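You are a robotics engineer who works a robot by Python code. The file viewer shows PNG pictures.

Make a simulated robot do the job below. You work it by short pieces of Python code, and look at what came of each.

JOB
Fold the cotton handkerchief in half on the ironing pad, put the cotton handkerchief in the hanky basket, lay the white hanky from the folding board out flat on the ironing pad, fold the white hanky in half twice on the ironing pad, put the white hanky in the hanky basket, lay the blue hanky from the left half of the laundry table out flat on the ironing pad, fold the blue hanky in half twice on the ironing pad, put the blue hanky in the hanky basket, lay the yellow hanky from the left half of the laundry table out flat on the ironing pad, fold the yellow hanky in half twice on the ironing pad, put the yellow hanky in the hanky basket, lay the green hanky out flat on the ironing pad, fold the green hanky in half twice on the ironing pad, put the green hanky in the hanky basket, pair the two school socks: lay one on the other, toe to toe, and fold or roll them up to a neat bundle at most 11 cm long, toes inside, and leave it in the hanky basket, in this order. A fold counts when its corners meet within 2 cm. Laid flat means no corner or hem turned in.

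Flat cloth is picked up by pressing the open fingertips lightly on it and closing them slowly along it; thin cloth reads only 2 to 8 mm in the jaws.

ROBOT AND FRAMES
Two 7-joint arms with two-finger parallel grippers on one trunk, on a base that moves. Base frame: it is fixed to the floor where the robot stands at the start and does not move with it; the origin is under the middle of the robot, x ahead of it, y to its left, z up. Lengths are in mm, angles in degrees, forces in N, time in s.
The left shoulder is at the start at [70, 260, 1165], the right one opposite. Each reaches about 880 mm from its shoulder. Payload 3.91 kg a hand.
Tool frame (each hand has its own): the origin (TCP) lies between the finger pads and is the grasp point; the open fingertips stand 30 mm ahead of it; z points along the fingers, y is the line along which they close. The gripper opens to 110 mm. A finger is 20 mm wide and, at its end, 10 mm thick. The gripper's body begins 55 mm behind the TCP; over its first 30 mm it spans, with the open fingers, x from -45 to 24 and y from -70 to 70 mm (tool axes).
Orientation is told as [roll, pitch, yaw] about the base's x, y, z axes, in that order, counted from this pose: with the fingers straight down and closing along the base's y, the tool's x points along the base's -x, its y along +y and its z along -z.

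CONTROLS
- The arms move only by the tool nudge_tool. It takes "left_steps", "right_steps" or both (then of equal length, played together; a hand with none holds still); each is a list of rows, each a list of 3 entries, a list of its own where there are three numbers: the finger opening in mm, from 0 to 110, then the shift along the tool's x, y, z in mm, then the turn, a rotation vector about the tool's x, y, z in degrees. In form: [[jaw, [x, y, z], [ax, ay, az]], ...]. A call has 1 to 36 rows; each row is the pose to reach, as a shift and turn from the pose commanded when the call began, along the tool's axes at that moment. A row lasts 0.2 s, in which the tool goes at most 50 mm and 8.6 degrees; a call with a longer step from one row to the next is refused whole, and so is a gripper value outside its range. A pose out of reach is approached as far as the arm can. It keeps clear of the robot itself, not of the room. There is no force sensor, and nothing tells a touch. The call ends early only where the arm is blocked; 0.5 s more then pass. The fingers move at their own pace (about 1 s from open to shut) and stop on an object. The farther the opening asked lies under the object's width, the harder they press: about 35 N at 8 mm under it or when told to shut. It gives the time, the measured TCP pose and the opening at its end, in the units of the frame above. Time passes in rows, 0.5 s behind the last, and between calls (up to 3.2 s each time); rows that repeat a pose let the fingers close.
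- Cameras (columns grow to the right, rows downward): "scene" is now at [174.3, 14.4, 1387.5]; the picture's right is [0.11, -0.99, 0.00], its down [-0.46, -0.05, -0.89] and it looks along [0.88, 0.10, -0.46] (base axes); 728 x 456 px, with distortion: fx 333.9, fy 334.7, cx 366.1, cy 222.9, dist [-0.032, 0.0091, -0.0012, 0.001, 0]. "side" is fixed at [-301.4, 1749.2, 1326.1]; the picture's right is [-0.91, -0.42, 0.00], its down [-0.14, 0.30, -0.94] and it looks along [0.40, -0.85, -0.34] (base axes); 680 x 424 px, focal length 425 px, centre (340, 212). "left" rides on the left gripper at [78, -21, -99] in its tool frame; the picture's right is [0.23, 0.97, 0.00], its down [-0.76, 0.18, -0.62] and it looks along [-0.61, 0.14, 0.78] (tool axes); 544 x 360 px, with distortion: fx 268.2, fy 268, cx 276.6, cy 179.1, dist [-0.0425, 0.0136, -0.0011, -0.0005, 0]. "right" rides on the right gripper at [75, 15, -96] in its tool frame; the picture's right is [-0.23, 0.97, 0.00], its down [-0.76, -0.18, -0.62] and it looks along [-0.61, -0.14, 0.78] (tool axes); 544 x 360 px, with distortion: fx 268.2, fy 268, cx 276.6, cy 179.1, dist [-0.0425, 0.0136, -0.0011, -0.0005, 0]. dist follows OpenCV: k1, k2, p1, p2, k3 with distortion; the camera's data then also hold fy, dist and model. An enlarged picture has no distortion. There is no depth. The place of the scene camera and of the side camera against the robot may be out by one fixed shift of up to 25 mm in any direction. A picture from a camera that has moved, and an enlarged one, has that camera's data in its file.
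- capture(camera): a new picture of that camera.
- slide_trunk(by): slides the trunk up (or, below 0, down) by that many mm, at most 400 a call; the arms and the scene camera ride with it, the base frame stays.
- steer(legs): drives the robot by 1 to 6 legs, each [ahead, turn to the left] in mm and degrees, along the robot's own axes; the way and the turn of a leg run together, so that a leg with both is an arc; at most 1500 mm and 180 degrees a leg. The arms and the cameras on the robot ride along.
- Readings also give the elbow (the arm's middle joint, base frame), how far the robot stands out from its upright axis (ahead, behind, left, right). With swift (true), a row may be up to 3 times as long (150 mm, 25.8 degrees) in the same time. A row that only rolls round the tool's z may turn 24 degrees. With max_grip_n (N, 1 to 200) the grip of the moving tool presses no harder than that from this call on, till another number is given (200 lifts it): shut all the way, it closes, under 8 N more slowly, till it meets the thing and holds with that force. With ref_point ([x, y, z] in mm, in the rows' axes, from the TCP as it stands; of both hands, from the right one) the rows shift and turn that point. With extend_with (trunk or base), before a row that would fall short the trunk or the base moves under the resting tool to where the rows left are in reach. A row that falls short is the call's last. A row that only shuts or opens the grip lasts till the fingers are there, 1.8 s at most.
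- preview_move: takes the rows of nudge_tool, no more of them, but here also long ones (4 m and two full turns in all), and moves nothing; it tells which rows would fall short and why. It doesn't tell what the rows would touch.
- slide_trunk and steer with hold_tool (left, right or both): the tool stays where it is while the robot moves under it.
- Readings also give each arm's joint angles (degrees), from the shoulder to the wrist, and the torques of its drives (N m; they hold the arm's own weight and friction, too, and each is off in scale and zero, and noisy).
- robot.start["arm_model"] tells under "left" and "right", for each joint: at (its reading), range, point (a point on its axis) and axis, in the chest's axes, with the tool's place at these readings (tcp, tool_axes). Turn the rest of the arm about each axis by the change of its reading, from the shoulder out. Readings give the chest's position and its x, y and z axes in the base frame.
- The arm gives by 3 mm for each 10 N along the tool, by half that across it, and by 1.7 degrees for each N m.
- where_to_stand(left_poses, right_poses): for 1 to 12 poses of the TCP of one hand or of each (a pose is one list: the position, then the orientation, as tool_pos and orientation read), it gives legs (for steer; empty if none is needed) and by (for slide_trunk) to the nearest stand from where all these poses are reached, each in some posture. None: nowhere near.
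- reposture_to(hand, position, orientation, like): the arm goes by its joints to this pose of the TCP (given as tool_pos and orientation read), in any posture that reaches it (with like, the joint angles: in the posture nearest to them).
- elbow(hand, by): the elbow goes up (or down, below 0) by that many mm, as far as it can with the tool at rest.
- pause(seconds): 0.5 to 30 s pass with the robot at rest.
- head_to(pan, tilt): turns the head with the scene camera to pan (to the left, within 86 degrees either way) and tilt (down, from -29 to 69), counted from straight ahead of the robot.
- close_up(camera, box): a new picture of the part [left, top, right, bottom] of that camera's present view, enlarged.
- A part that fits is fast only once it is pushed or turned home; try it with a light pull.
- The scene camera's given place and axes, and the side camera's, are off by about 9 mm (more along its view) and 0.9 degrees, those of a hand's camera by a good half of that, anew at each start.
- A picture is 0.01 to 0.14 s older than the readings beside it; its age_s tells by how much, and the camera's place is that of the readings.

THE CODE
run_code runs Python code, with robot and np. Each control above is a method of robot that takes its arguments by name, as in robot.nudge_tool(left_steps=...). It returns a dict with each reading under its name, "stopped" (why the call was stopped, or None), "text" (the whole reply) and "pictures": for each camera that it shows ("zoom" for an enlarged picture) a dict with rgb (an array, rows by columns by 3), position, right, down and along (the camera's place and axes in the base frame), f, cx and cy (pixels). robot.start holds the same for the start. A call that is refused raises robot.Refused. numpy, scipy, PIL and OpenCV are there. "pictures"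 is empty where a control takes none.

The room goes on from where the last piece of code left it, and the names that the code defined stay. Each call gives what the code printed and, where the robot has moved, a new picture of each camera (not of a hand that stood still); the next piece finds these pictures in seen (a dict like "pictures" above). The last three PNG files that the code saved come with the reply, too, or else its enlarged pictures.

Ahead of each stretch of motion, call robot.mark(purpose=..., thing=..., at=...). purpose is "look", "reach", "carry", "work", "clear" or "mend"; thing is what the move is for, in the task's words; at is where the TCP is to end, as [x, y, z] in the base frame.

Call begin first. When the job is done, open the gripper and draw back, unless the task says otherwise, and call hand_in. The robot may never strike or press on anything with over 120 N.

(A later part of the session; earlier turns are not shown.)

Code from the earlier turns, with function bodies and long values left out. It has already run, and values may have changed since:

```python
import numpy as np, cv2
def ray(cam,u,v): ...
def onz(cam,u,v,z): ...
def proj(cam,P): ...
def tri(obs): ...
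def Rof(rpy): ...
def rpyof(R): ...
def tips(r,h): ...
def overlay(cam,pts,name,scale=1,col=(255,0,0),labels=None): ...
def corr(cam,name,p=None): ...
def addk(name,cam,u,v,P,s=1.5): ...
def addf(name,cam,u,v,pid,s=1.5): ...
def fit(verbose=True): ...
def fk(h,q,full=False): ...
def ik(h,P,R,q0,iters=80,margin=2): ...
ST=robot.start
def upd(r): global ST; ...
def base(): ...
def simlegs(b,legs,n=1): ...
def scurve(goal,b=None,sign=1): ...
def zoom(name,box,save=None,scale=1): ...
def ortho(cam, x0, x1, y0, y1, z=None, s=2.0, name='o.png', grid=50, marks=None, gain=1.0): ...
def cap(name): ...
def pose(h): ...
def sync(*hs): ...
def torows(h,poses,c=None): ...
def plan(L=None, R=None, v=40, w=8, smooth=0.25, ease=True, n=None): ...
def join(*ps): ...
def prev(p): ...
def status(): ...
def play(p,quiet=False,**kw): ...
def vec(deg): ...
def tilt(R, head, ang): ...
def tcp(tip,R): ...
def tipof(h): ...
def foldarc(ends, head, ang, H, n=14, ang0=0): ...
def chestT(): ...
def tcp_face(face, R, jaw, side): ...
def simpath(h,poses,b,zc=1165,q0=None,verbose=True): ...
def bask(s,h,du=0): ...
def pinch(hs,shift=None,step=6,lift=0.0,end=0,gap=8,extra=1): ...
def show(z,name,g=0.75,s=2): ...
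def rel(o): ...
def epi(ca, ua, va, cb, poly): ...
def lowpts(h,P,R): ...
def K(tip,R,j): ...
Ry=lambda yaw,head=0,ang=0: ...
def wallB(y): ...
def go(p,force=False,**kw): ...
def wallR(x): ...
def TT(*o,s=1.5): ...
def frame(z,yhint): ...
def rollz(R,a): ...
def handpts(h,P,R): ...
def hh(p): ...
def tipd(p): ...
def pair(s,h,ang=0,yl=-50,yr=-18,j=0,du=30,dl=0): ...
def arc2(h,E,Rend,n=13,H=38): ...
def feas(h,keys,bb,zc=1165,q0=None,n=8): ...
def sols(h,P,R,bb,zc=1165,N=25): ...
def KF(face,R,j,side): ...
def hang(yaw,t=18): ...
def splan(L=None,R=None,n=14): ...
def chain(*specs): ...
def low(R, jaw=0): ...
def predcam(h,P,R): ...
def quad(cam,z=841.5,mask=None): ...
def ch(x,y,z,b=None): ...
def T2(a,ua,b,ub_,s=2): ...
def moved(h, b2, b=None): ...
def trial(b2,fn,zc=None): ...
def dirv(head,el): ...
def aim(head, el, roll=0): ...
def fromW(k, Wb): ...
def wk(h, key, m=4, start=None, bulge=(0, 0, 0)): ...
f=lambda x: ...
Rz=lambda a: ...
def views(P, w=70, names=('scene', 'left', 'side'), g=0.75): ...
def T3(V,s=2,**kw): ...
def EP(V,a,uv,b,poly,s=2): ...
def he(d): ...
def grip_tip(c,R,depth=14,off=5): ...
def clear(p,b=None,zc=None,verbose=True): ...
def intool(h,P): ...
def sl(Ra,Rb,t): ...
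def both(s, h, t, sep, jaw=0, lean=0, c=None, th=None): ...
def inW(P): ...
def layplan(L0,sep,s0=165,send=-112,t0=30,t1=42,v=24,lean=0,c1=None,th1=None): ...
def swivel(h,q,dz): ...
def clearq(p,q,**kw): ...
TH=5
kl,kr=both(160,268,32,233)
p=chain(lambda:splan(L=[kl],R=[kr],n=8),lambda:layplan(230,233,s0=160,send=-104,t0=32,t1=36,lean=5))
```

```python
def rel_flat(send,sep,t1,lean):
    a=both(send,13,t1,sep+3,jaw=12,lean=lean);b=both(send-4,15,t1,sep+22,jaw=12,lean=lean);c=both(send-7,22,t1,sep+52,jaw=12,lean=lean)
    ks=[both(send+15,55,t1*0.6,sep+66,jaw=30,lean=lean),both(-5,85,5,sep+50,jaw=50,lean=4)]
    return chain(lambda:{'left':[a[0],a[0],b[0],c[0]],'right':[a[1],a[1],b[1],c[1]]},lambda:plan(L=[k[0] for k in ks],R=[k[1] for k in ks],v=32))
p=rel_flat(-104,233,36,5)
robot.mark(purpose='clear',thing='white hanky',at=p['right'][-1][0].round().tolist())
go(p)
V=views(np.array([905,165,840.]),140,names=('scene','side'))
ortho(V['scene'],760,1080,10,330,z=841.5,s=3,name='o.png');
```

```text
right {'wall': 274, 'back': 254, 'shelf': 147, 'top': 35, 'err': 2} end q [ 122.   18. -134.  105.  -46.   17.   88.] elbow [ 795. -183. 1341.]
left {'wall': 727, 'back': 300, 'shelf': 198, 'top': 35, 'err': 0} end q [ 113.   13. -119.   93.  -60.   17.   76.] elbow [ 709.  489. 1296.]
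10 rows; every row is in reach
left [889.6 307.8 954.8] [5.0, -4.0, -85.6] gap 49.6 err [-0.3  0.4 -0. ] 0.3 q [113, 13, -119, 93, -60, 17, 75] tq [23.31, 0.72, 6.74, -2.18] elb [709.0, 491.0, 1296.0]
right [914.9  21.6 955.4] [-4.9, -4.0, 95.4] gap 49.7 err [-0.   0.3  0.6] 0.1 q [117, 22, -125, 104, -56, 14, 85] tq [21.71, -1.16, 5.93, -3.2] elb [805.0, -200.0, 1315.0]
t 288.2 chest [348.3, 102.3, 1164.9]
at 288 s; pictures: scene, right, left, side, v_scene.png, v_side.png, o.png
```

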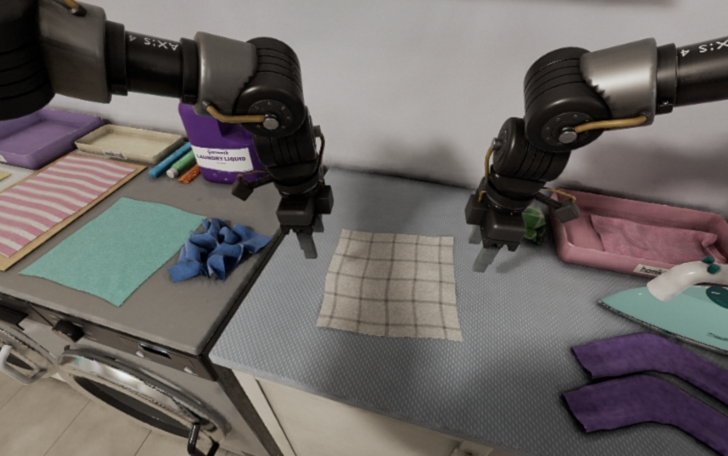

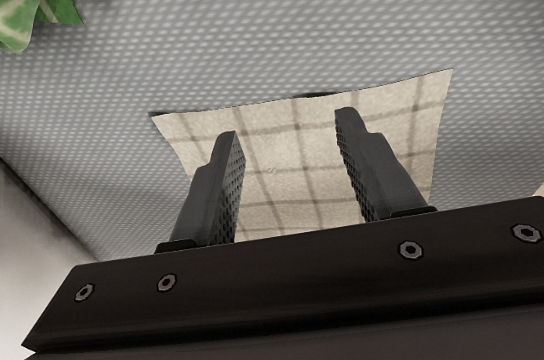

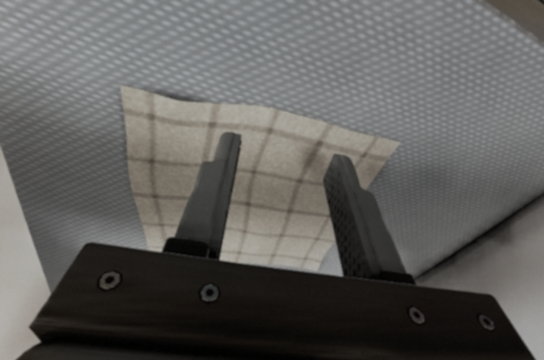

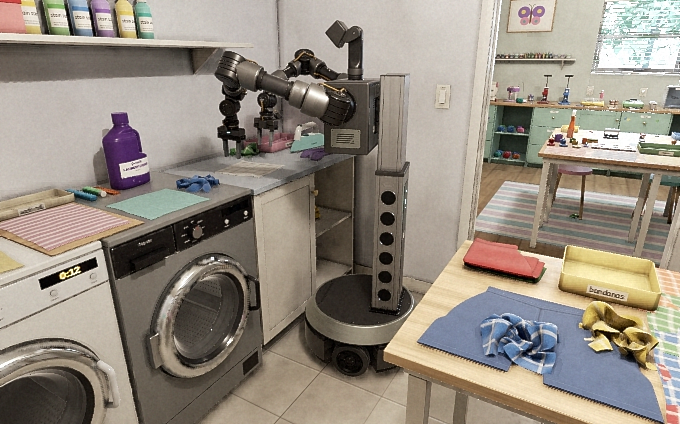

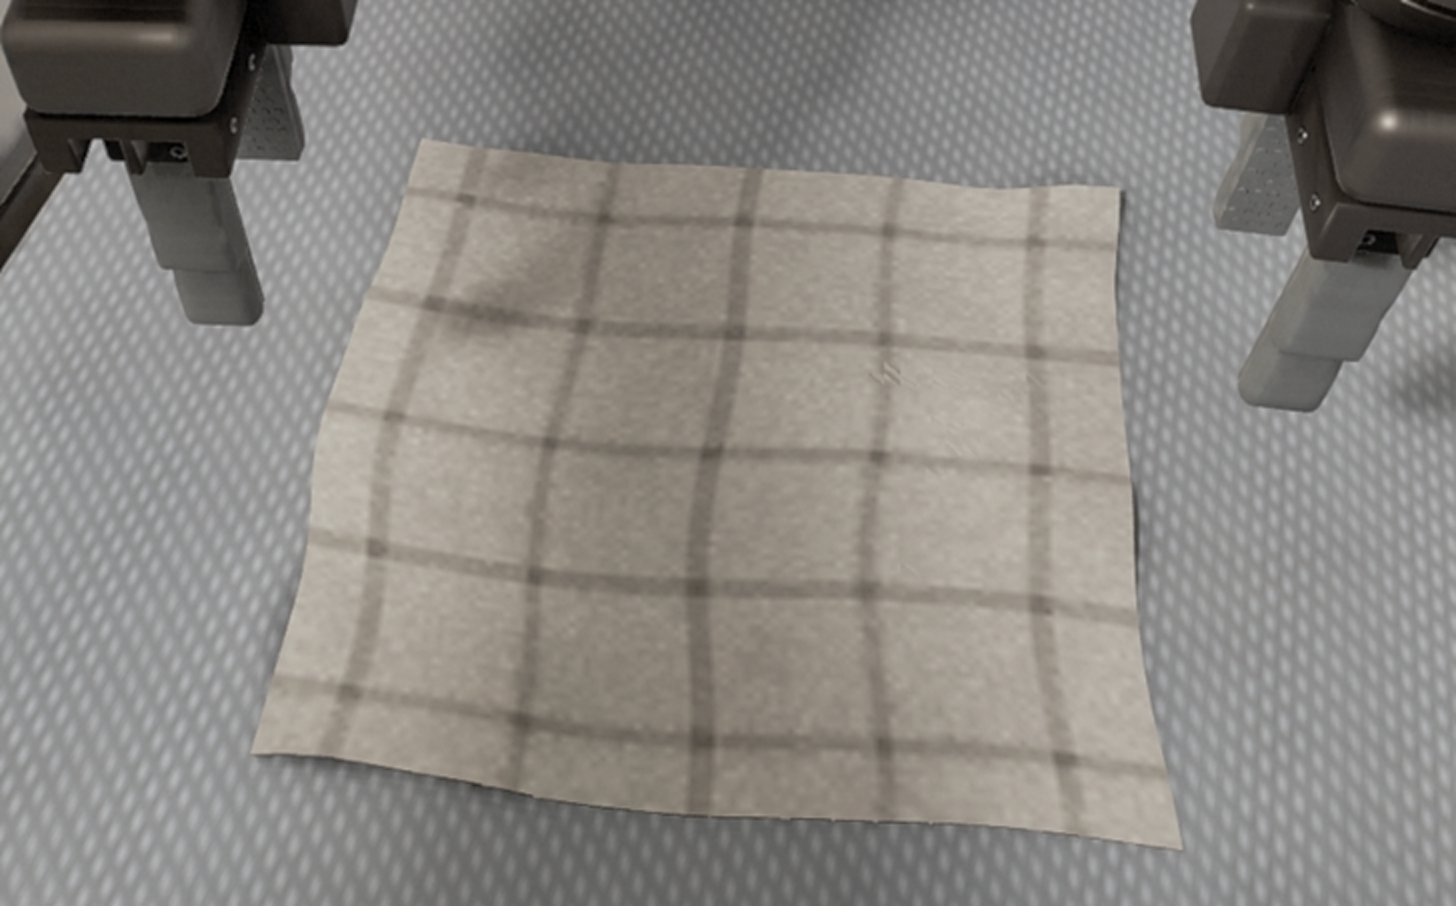

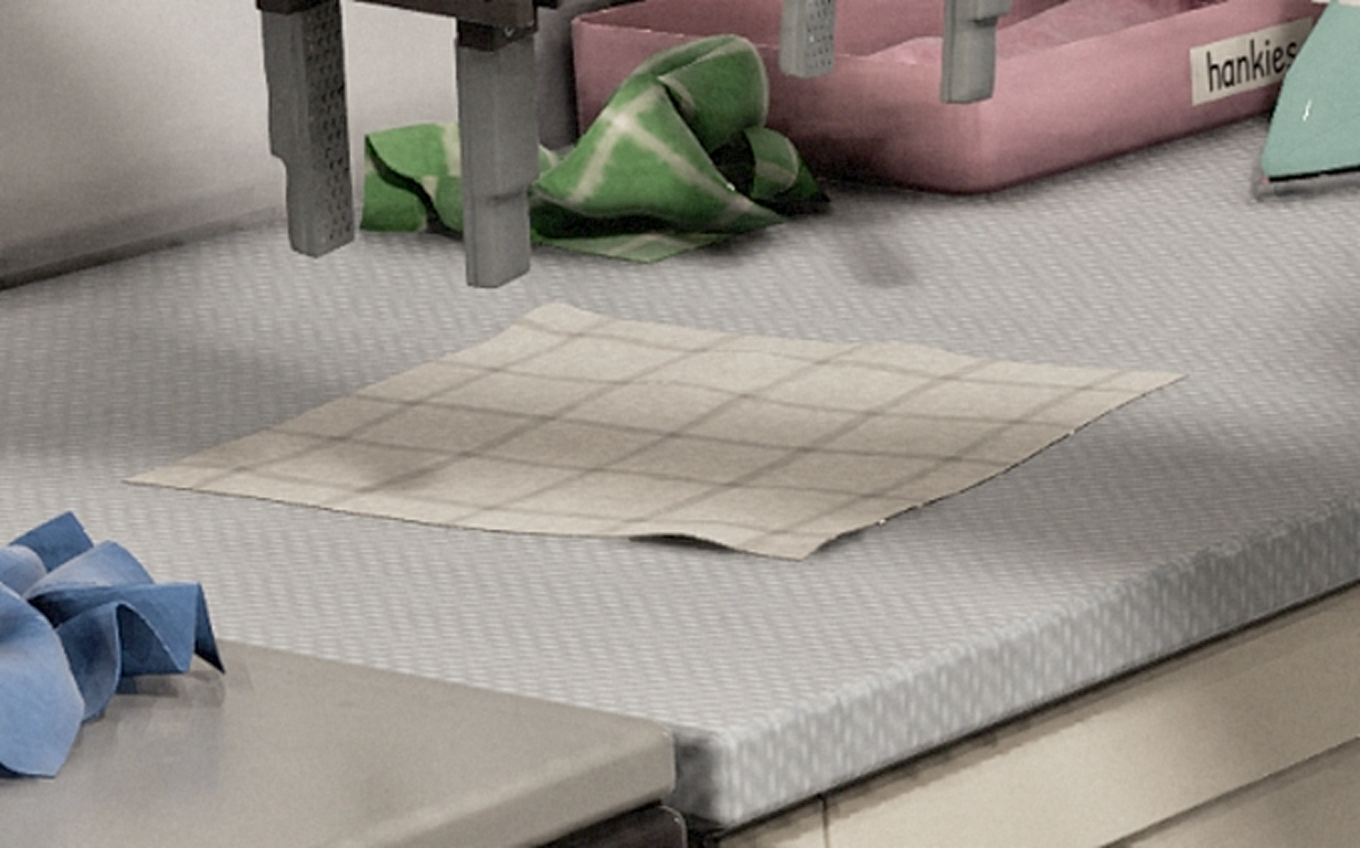

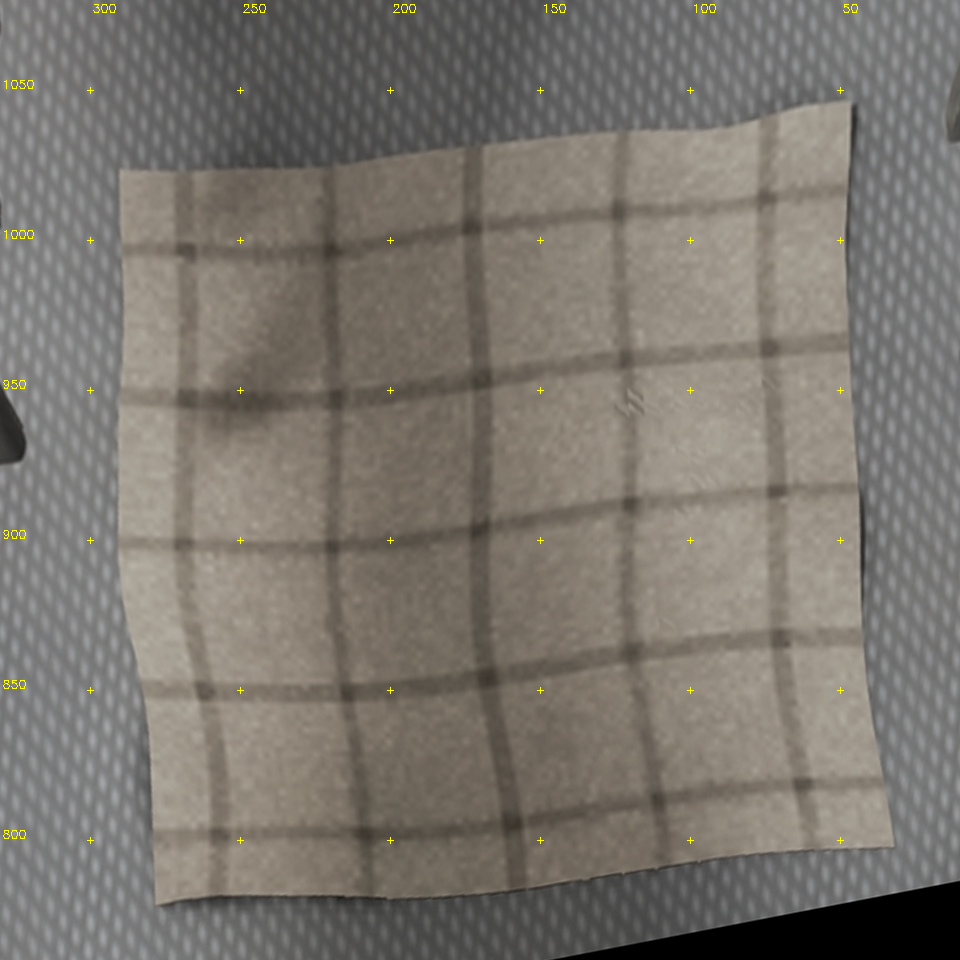

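```python
lc=cap('left');rc=cap('right')
def refine(c,u,v):
    g=cv2.cvtColor(c['rgb'],cv2.COLOR_RGB2GRAY);return cv2.cornerSubPix(g,np.array([[[u,v]]],np.float32),(4,4),(-1,-1),(3,30,0.01))[0,0]
for nm,c,uv in[('NL',lc,(120,86)),('FL',lc,(401,143)),('FR',rc,(148,113)),('NR',rc,(454,68))]: print(nm,onz(c,*uv,841.5).round(1))
for nm,uv in dict(FL=(421,139),FR=(1120,187),NL=(251,753),NR=(1182,850)).items(): print(nm,onz(V['scene'],uv[0]/2,uv[1]/2,841.5).round(1))
def pair(c,th,h,sep,t=0,lean=0,jaw=0,th_t=None):
    # c: xy of the middle between the tips; the line right->left runs along th+90; fingers tilt toward th by t
    u=vec(th);v=vec(th+90);out=[];ln=lean if hasattr(lean,'__len__') else (lean,lean)
    for sg,l in zip((1,-1),ln):
        R=tilt(tilt(Ry(th-90*sg),th-90*sg,l),th,t);out.append(K(np.array([c[0],c[1],840+h])+v*sg*sep/2,R,jaw))
    return out
def pl2(ks,**kw): return plan(L=[k[0] for k in ks],R=[k[1] for k in ks],**kw)
for th,cs,t1 in[(-22,(870,125),20),(-22,(885,110),25),(-28,(880,110),15)]:
    u=vec(th)[:2];cs=np.array(cs,float);ce=cs-u*42
    ks=[pair((910,166),5,0,200),pair((925,150),-5,90,199),pair(ce+u*135,th,122,198),pair(ce+u*105,th,97,198,5),pair(ce+u*40,th,40,198,t1*.7),pair(ce,th,10,198,t1),pair(ce,th,70,198,t1)]
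    t2=th+90
    ks2=[pair(cs,t2,60,120,lean=14),pair(cs,t2,0,84,lean=14),pair(cs-vec(t2)[:2]*50,t2,120,84,lean=14),pair(cs+vec(t2)[:2]*70,t2,10,84,t=-20,lean=14)]
    p=pl2(ks+ks2);print(th,cs,hh(p)[-22:]);clear(p);prev(p)
```

```text
NL [780.8 276.8 841.5]
FL [1023.4  288.5  841.5]
FR [1044.8   44.5  841.5]
NR [800.   31.8 841.5]
FL [1022.7  290.   841.5]
FR [1046.4   45.8  841.5]
NL [778.3 277.7 841.5]
NR [797.4  31.8 841.5]
-22 [870. 125.] [98, 95, 83, 72, 60, 51, 44, 39, 38, 40, 46, 55, 64, 58, 40, 39, 39, 39, 39, 39, 39, 39]
left {'wall': 569, 'back': 197, 'shelf': 127, 'top': 54, 'err': 0} end q [  92.   19. -103.   99.  -54.    2.  141.] elbow [ 719.  527. 1170.]
right {'wall': 273, 'back': 174, 'shelf': 126, 'top': 54, 'err': 32} end q [  96.  -23. -147.   33.  -74.   61.   -3.] elbow [ 772.   75. 1174.]
33 rows; right hand would fall short: row 32, 33 (row 32: joint 3 at its end (1 is at the shoulder); short by 33.0 mm and 4.0 degrees; another posture of the arm reaches the last pose; with extend_with the robot looks for a place from which the rows are in reach)
-22 [885. 110.] [98, 91, 80, 68, 57, 48, 42, 38, 38, 41, 47, 55, 65, 57, 40, 39, 39, 39, 39, 39, 39, 39]
left {'wall': 555, 'back': 176, 'shelf': 130, 'top': 54, 'err': 8} end q [  97.   15. -111.   96.  -46.    6.  144.] elbow [ 728.  501. 1197.]
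right {'wall': 262, 'back': 158, 'shelf': 120, 'top': 54, 'err': 44} end q [  95.  -22. -147.   31.  -79.   65.   -8.] elbow [ 776.   70. 1169.]
34 rows; left hand would fall short: row 8 (row 8: joint 2, 3 at its end (1 is at the shoulder); short by 12.0 mm and 2.0 degrees; another posture of the arm reaches the last pose; with extend_with the robot looks for a place from which the rows are in reach)
right hand would fall short: row 32, 33, 34 (row 32: joint 3 at its end (1 is at the shoulder); short by 10.0 mm and 1.0 degrees; another posture of the arm reaches the last pose; with extend_with the robot looks for a place from which the rows are in reach)
-28 [880. 110.] [98, 93, 82, 70, 59, 50, 43, 39, 38, 41, 47, 56, 66, 56, 40, 39, 39, 39, 39, 39, 39, 39]
left {'wall': 560, 'back': 175, 'shelf': 132, 'top': 54, 'err': 12} end q [  97.   14. -113.   93.  -45.   11.  137.] elbow [ 730.  496. 1201.]
right {'wall': 255, 'back': 160, 'shelf': 125, 'top': 54, 'err': 39} end q [  99.  -17. -147.   43.  -64.   65.   12.] elbow [ 790.   45. 1195.]
34 rows; left hand would fall short: row 8 (row 8: joint 2, 3 at its end (1 is at the shoulder); short by 19.0 mm and 3.0 degrees; another posture of the arm reaches the last pose; with extend_with the robot looks for a place from which the rows are in reach)
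right hand would fall short: row 33, 34 (row 33: joint 3 at its end (1 is at the shoulder); short by 32.0 mm and 4.0 degrees; another posture of the arm reaches the last pose; with extend_with the robot looks for a place from which the rows are in reach)
at 288 s; pictures: scene, side
```

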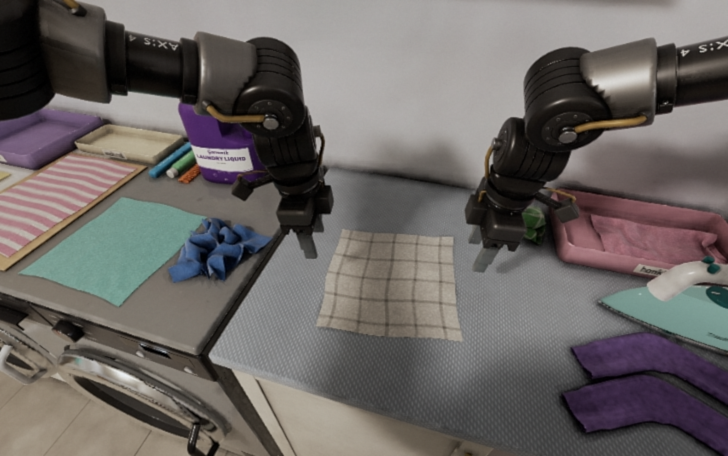

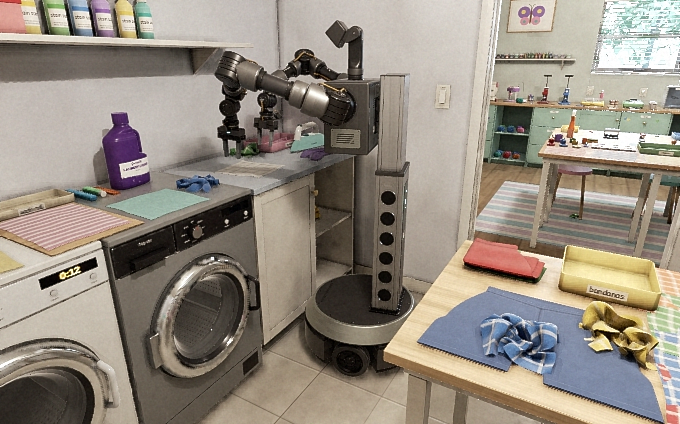

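```python
ML=np.array([901.8,265.5]);MR=np.array([920,66.5]);mid=(ML+MR)/2;d=ML-MR;sep=np.linalg.norm(d);th=np.degrees(np.arctan2(d[1],d[0]))-90
k0=pair(mid,th,-0.5,sep,jaw=46)
robot.mark(purpose='reach',thing='white hanky',at=k0[1][0].round().tolist())
p=chain(lambda:pl2([pair(mid,th,28,sep+4,jaw=46),k0],v=18),lambda:pinch(['left','right'],step=6,extra=1))
go(p,max_grip_n=20)
V=views(np.array([905,165,840.]),140,names=('scene','side'))
```

```text
right {'wall': 279, 'back': 248, 'shelf': 148, 'top': 80, 'err': 0} end q [ 106.   10. -128.   90.  -55.   16.   84.] elbow [ 830. -123. 1253.]
left {'wall': 744, 'back': 279, 'shelf': 199, 'top': 80, 'err': 0} end q [ 103.    2. -124.   79.  -60.   19.   74.] elbow [ 743.  419. 1234.]
16 rows; every row is in reach
left [901.4 265.4 871.2] [-0.1, 0.2, -84.9] gap 2.2 err [-0.4 -0.1  1.7] 0.3 q [104, 1, -124, 79, -59, 20, 74] tq [24.29, 1.32, 4.91, -1.3] elb [743.0, 417.0, 1236.0]
right [919.3  67.2 871.5] [-0.3, -0.1, 95.2] gap 2.2 err [-0.7  0.7  2. ] 0.3 q [105, 11, -124, 90, -58, 14, 83] tq [21.1, -0.7, 5.19, -2.51] elb [832.0, -128.0, 1245.0]
t 303.4 chest [347.6, 101.9, 1164.0]
at 303 s; pictures: scene, right, left, side, v_scene.png, v_side.png
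```

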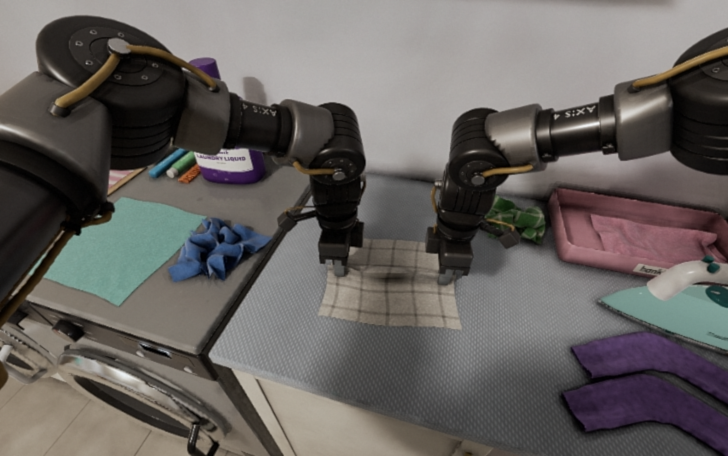

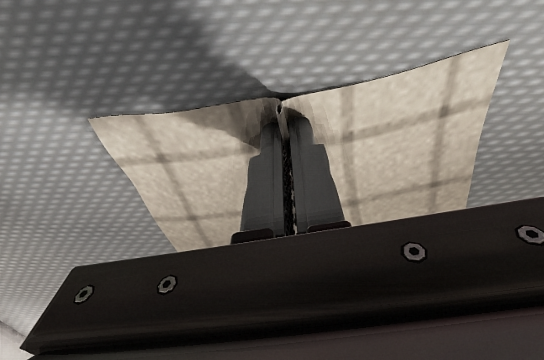

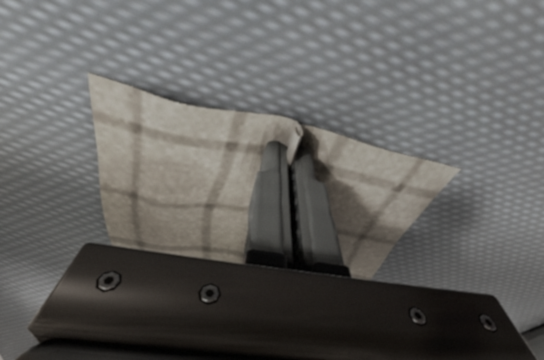

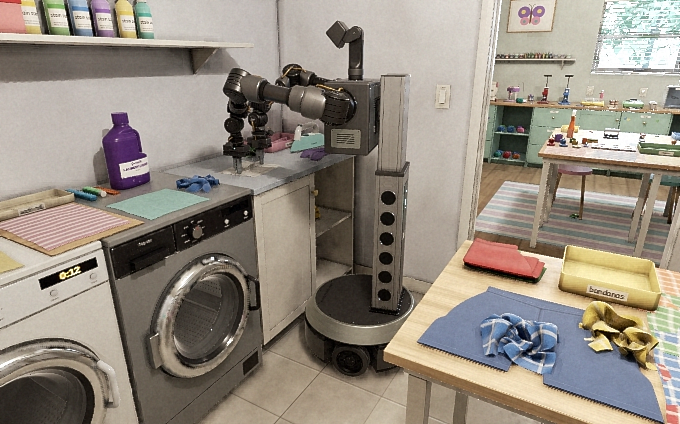

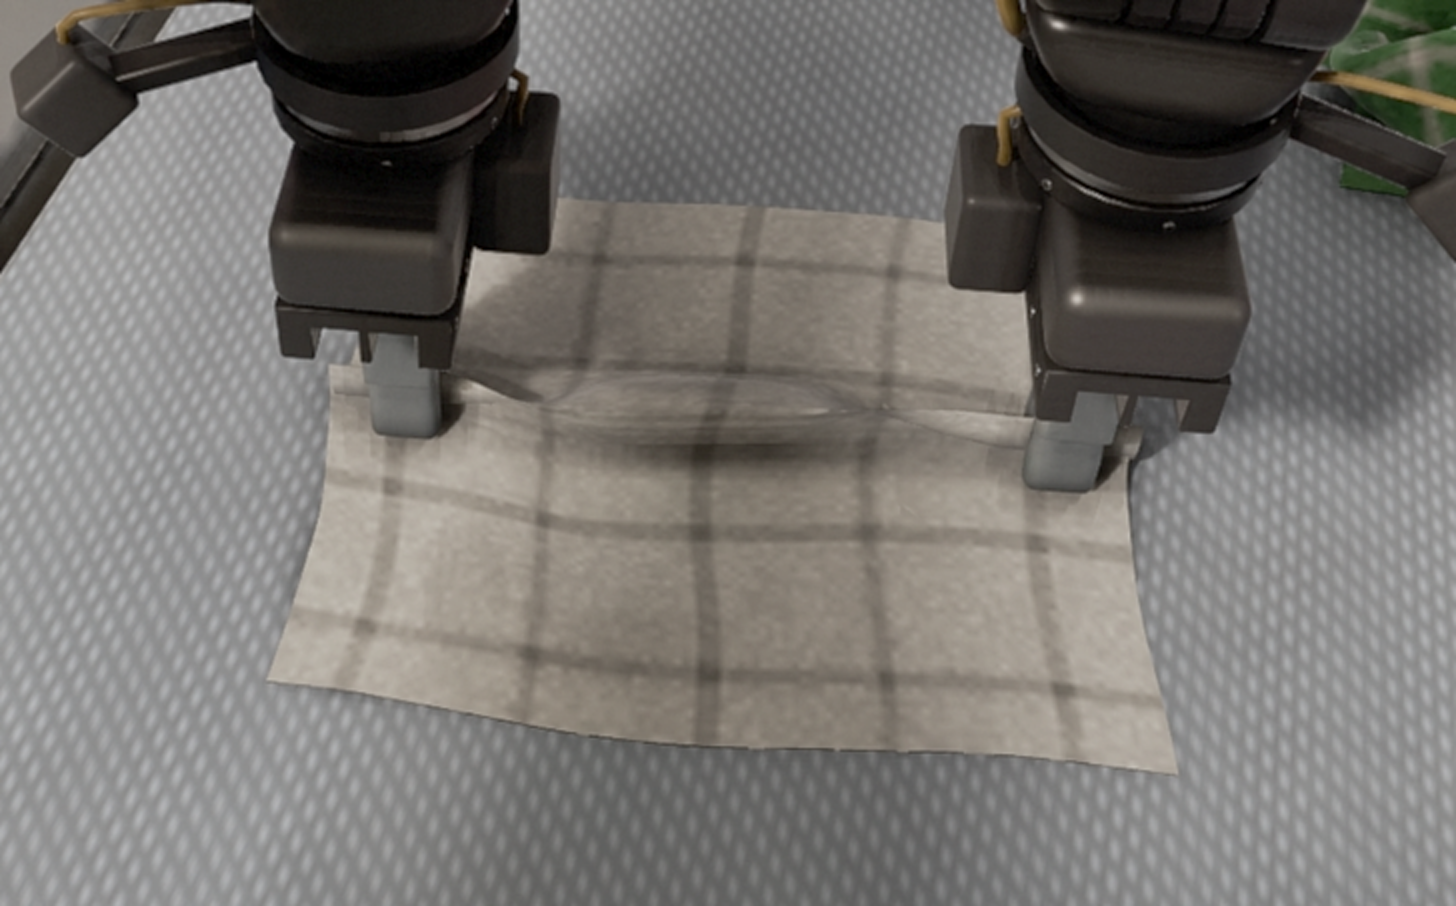

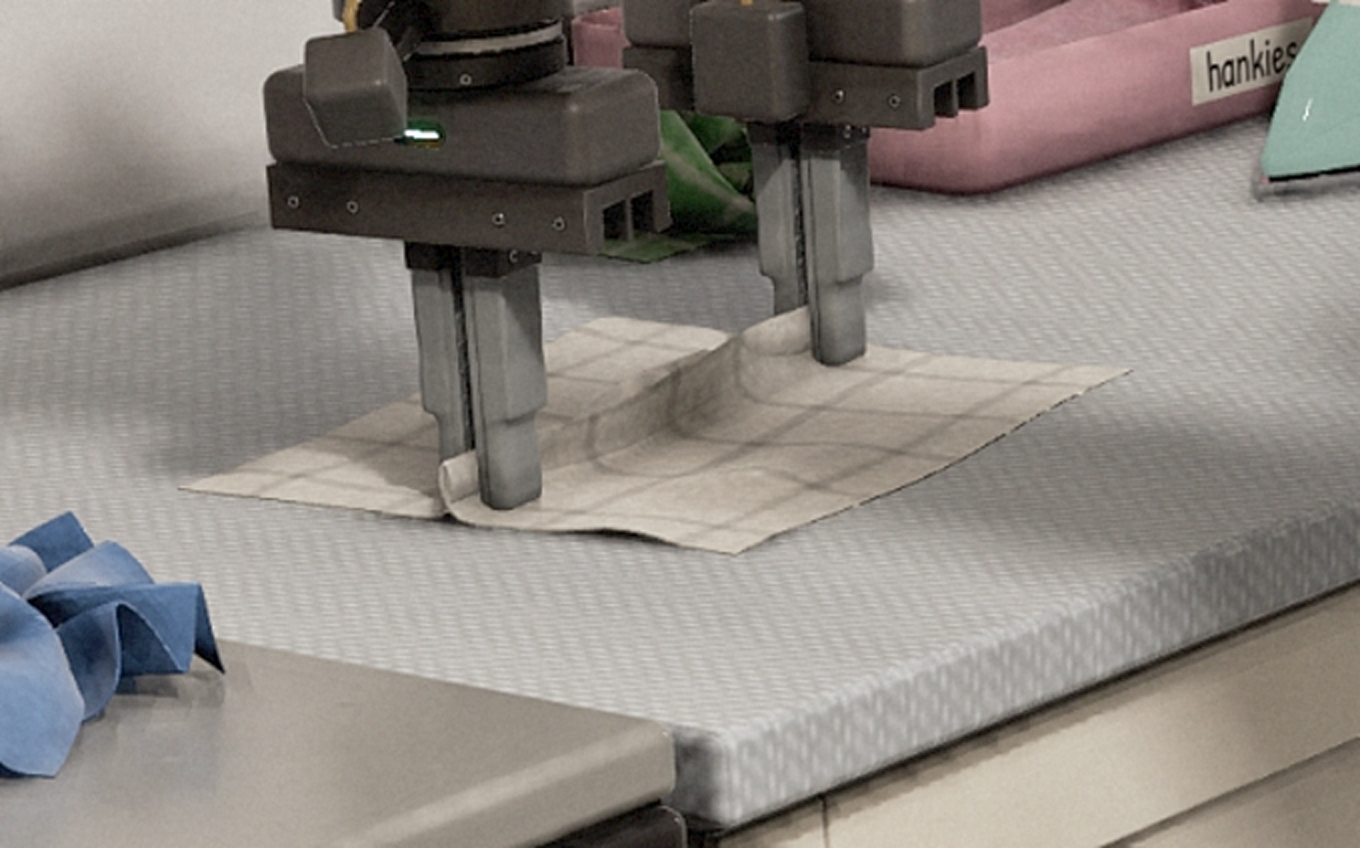

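```python
def land(ce,th,sep,Lh,t1,lean=0,sgn=1,drag=34):
    # keys to land a hanging fold so that the tips end at ce; the cloth trails toward th (sgn=1) or away from it (-1)
    u=vec(th)[:2]*sgn;ce=np.array(ce,float);D=Lh+drag
    return [pair(ce+u*s,th,h,sep,sgn*t1*f,lean) for s,h,f in[(D+8,Lh+20,0),(D-14,Lh+2,0.1),(D-42,Lh-16,0.25),(D*0.42,Lh*0.48,0.6),(18,20,0.9),(0,10,1)]]
th1=-22;ce=np.array([870,125])-vec(th1)[:2]*40
ks=land(ce,th1,sep-1,102,22)
p=chain(lambda:splan(L=[pair(mid+[8,-8],th-6,70,sep-1)[0],ks[0][0]],R=[pair(mid+[8,-8],th-6,70,sep-1)[1],ks[0][1]],n=9),lambda:pl2(ks[1:],v=20))
robot.mark(purpose='work',thing='white hanky',at=ks[-1][1][0].round().tolist())
go(p)
V=views(np.array([870,125,840.]),130,names=('scene','side'))
```

```text
right {'wall': 264, 'back': 226, 'shelf': 112, 'top': 59, 'err': 0} end q [ 108.   -0. -121.  128.  -75.  -13.  157.] elbow [ 816.  -53. 1263.]
left {'wall': 651, 'back': 173, 'shelf': 126, 'top': 59, 'err': 11} end q [ 108.    8. -125.  109.  -45.  -13.   65.] elbow [ 728.  460. 1262.]
20 rows; left hand would fall short: row 8, 9 (row 8: joint 2, 3 at its end (1 is at the shoulder); short by 14.0 mm and 2.0 degrees; another posture of the arm reaches the last pose; with extend_with the robot looks for a place from which the rows are in reach)
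Traceback (most recent call last):
  File "code188", line 10, in <module>
    go(p)
    ~~^^^
  File "code51", line 24, in go
    raise RuntimeError('not played')
RuntimeError: not played
at 303 s; pictures: scene, side
```

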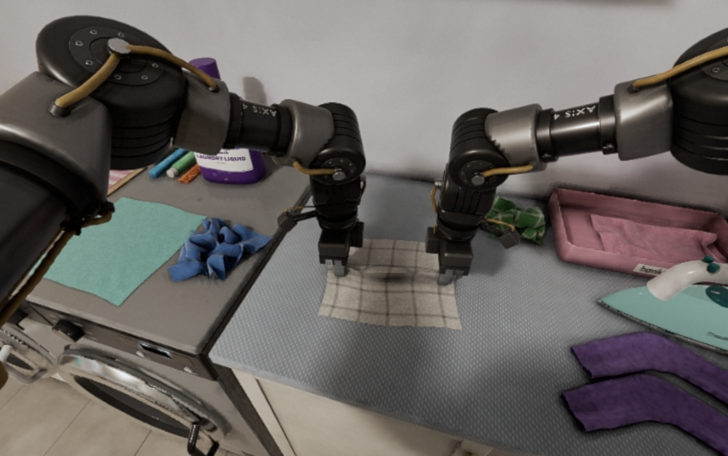

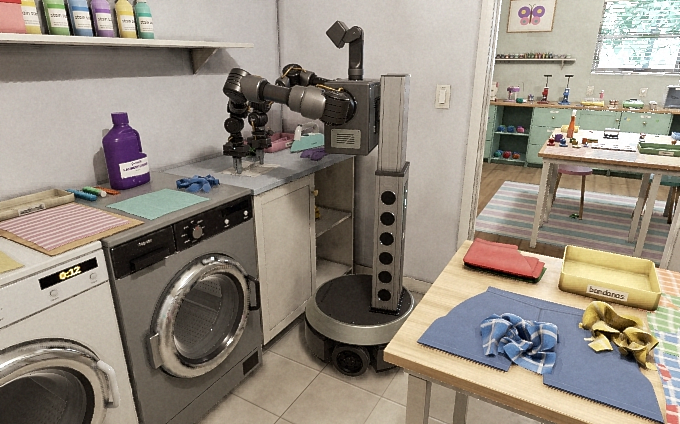

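```python
def land(ce,th,sep,Lh,t1,lean=0,sgn=1,drag=34,t0=0):
    u=vec(th)[:2]*sgn;ce=np.array(ce,float);D=Lh+drag
    return [pair(ce+u*s,th,h,sep,sgn*(t0+(t1-t0)*f),lean) for s,h,f in[(D+8,Lh+20,0),(D-14,Lh+2,0.1),(D-42,Lh-16,0.25),(D*0.42,Lh*0.48,0.6),(18,20,0.9),(0,10,1)]]
ks=land(ce,th1,sep-1,102,22,t0=12);km=pair(mid+[8,-8],th-6,70,sep-1,5)
p=chain(lambda:splan(L=[km[0],ks[0][0]],R=[km[1],ks[0][1]],n=9),lambda:pl2(ks[1:],v=20))
go(p)
V=views(np.array([870,125,840.]),130,names=('scene','side'))
```

```text
right {'wall': 274, 'back': 244, 'shelf': 145, 'top': 59, 'err': 0} end q [ 108.   -1. -122.  128.  -74.  -13.  157.] elbow [ 815.  -51. 1265.]
left {'wall': 674, 'back': 191, 'shelf': 130, 'top': 59, 'err': 0} end q [ 107.    9. -124.  108.  -46.  -13.   64.] elbow [ 728.  463. 1258.]
20 rows; every row is in reach
left [859.8 236.4 877.8] [21.8, -0.1, -112.1] gap 2.2 err [ 0.1  0.  -0. ] 0.2 q [106, 10, -122, 108, -48, -14, 64] tq [22.74, 0.79, 7.31, -0.76] elb [729.0, 469.0, 1250.0]
right [785.3  52.5 877.7] [-21.8, 0.0, 67.8] gap 2.2 err [ 0.   0.5 -0.1] 0.3 q [110, -2, -125, 128, -70, -13, 158] tq [18.38, 2.22, 3.98, -1.34] elb [809.0, -42.0, 1280.0]
t 307.9 chest [348.5, 102.0, 1164.4]
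at 308 s; pictures: scene, right, left, side, v_scene.png, v_side.png
```

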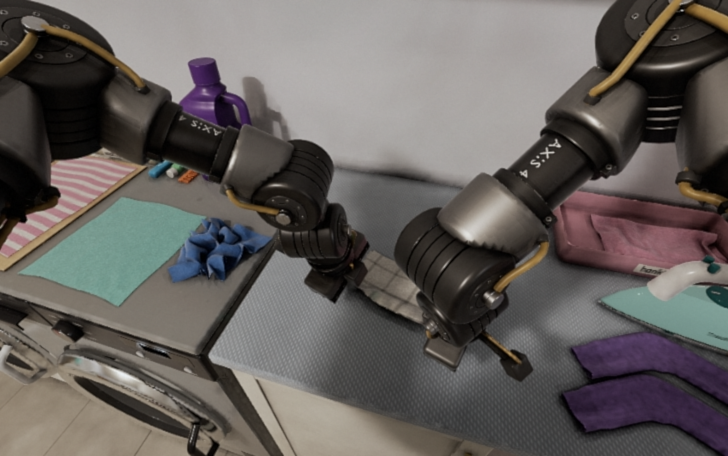

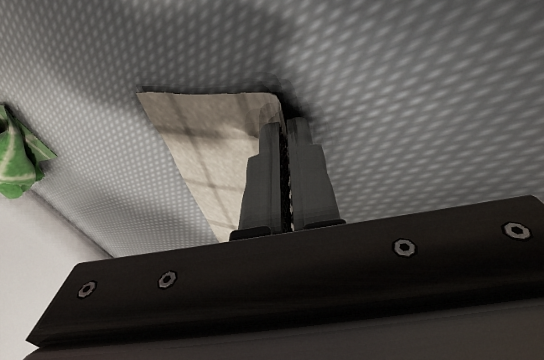

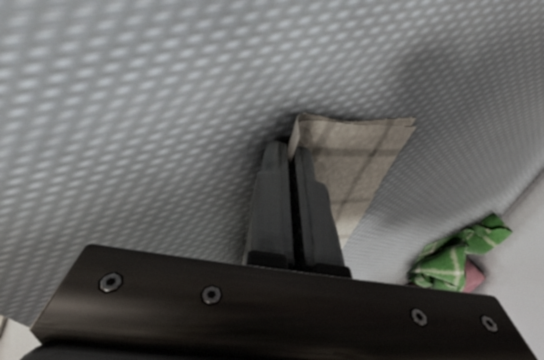

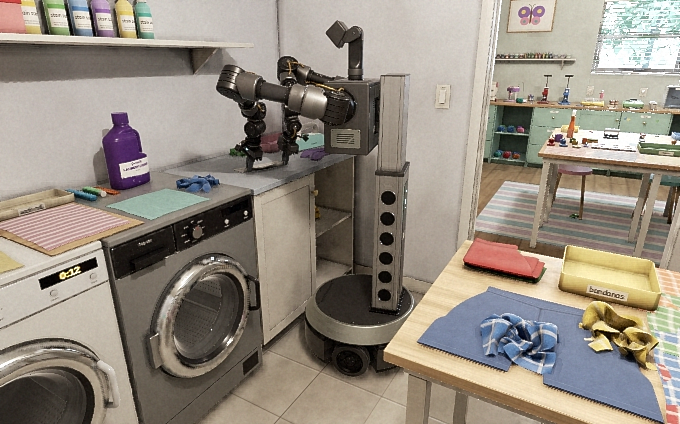

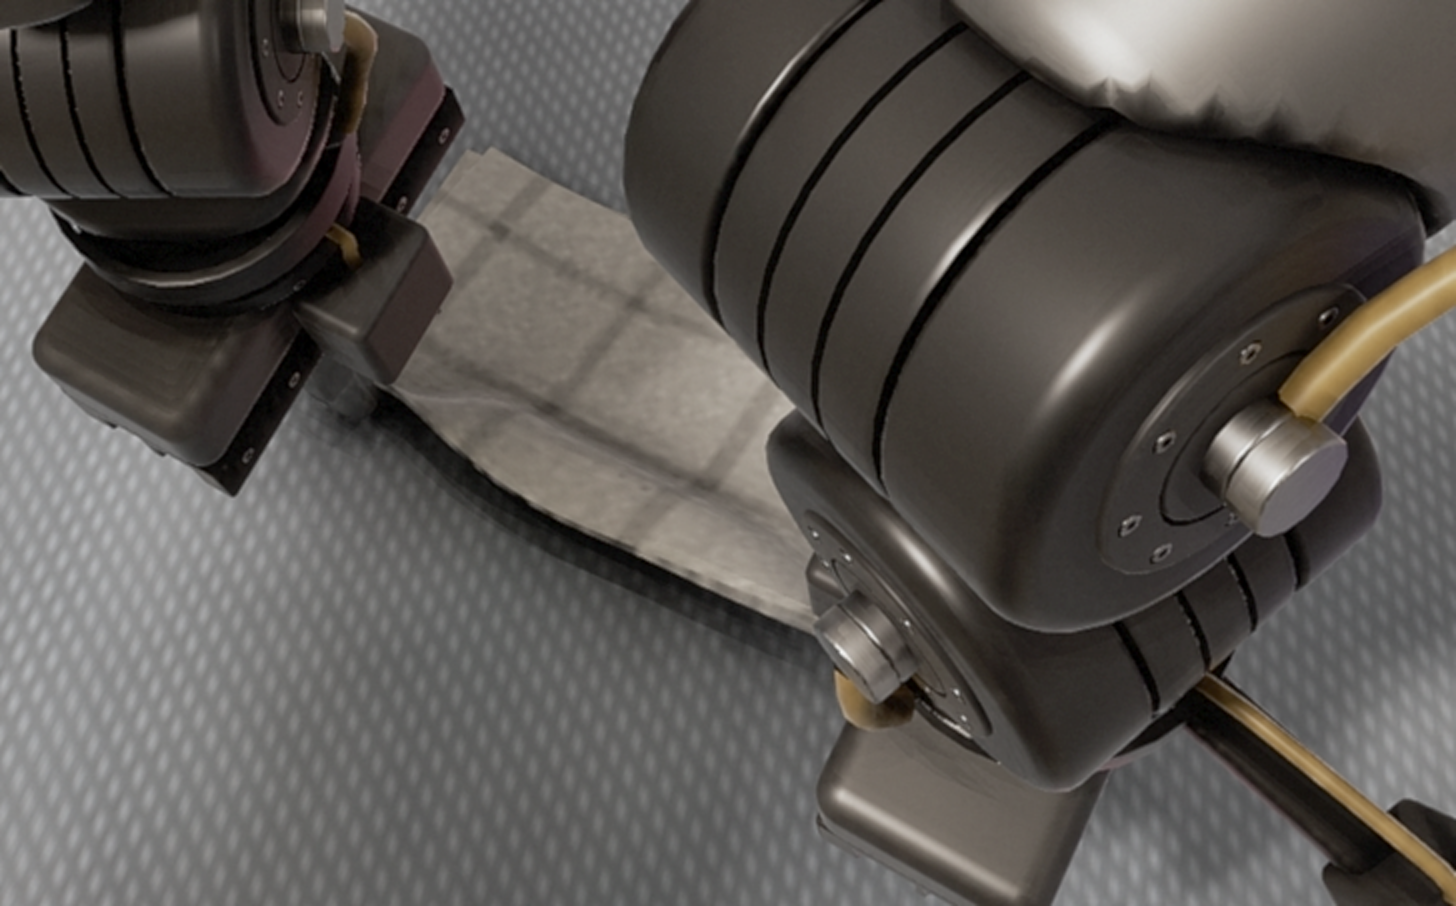

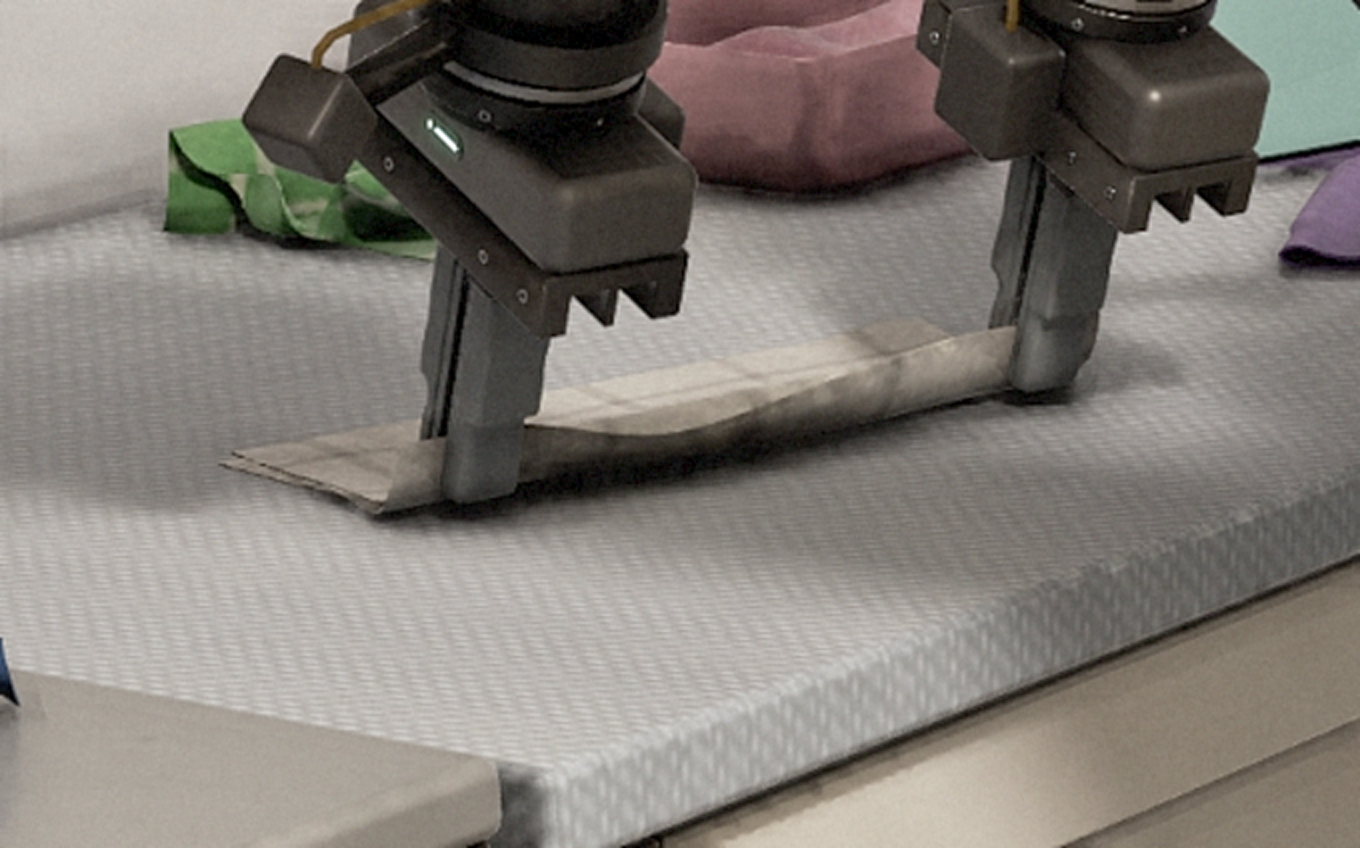

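```python
def letgo(ce,th,sep,t1,lean=0,sgn=1,j=16):
    u=vec(th)[:2]*sgn;ce=np.array(ce,float)
    ks=[pair(ce-u*s,th,h,sep,sgn*t1,lean,j) for s,h in[(0,10),(8,11),(18,12),(29,14)]]
    return {'left':[k[0] for k in ks],'right':[k[1] for k in ks]}
cs=np.array([870,125.]);u1=vec(th1)[:2]
ks=[pair(ce-u1*30,th1+8,50,sep+10,15,3,30),pair(cs-u1*10,th1+55,85,240,0,10,50)]
p=chain(lambda:letgo(ce,th1,sep-1,22),lambda:pl2(ks,v=32))
robot.mark(purpose='clear',thing='white hanky',at=ks[-1][1][0].round().tolist())
go(p)
V=views(np.array([870,125,840.]),130,names=('scene','side'))
ortho(V['scene'],740,1020,-30,290,z=842.5,s=3,name='o.png');
```

```text
right {'wall': 256, 'back': 227, 'shelf': 131, 'top': 59, 'err': 0} end q [ 114.   22. -124.   93.  -56.   28.   49.] elbow [ 813. -201. 1296.]
left {'wall': 700, 'back': 346, 'shelf': 269, 'top': 59, 'err': 0} end q [ 113.   13. -111.  115.  -58.    8.  125.] elbow [ 709.  487. 1299.]
13 rows; every row is in reach
left [791.9 234.  954.7] [0.4, -9.9, -57.2] gap 50.2 err [-0.6  0.2  0.2] 0.4 q [112, 13, -110, 115, -59, 8, 125] tq [21.15, 0.99, 7.73, -1.67] elb [709.0, 488.0, 1296.0]
right [928.7  24.1 955.1] [-0.2, -10.0, 123.1] gap 50.2 err [-0.2  0.4  0.6] 0.2 q [114, 22, -124, 93, -57, 28, 49] tq [22.43, -1.48, 6.39, -3.11] elb [812.0, -202.0, 1295.0]
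t 311.6 chest [348.2, 101.9, 1163.6]
at 312 s; pictures: scene, right, left, side, v_scene.png, v_side.png, o.png
```

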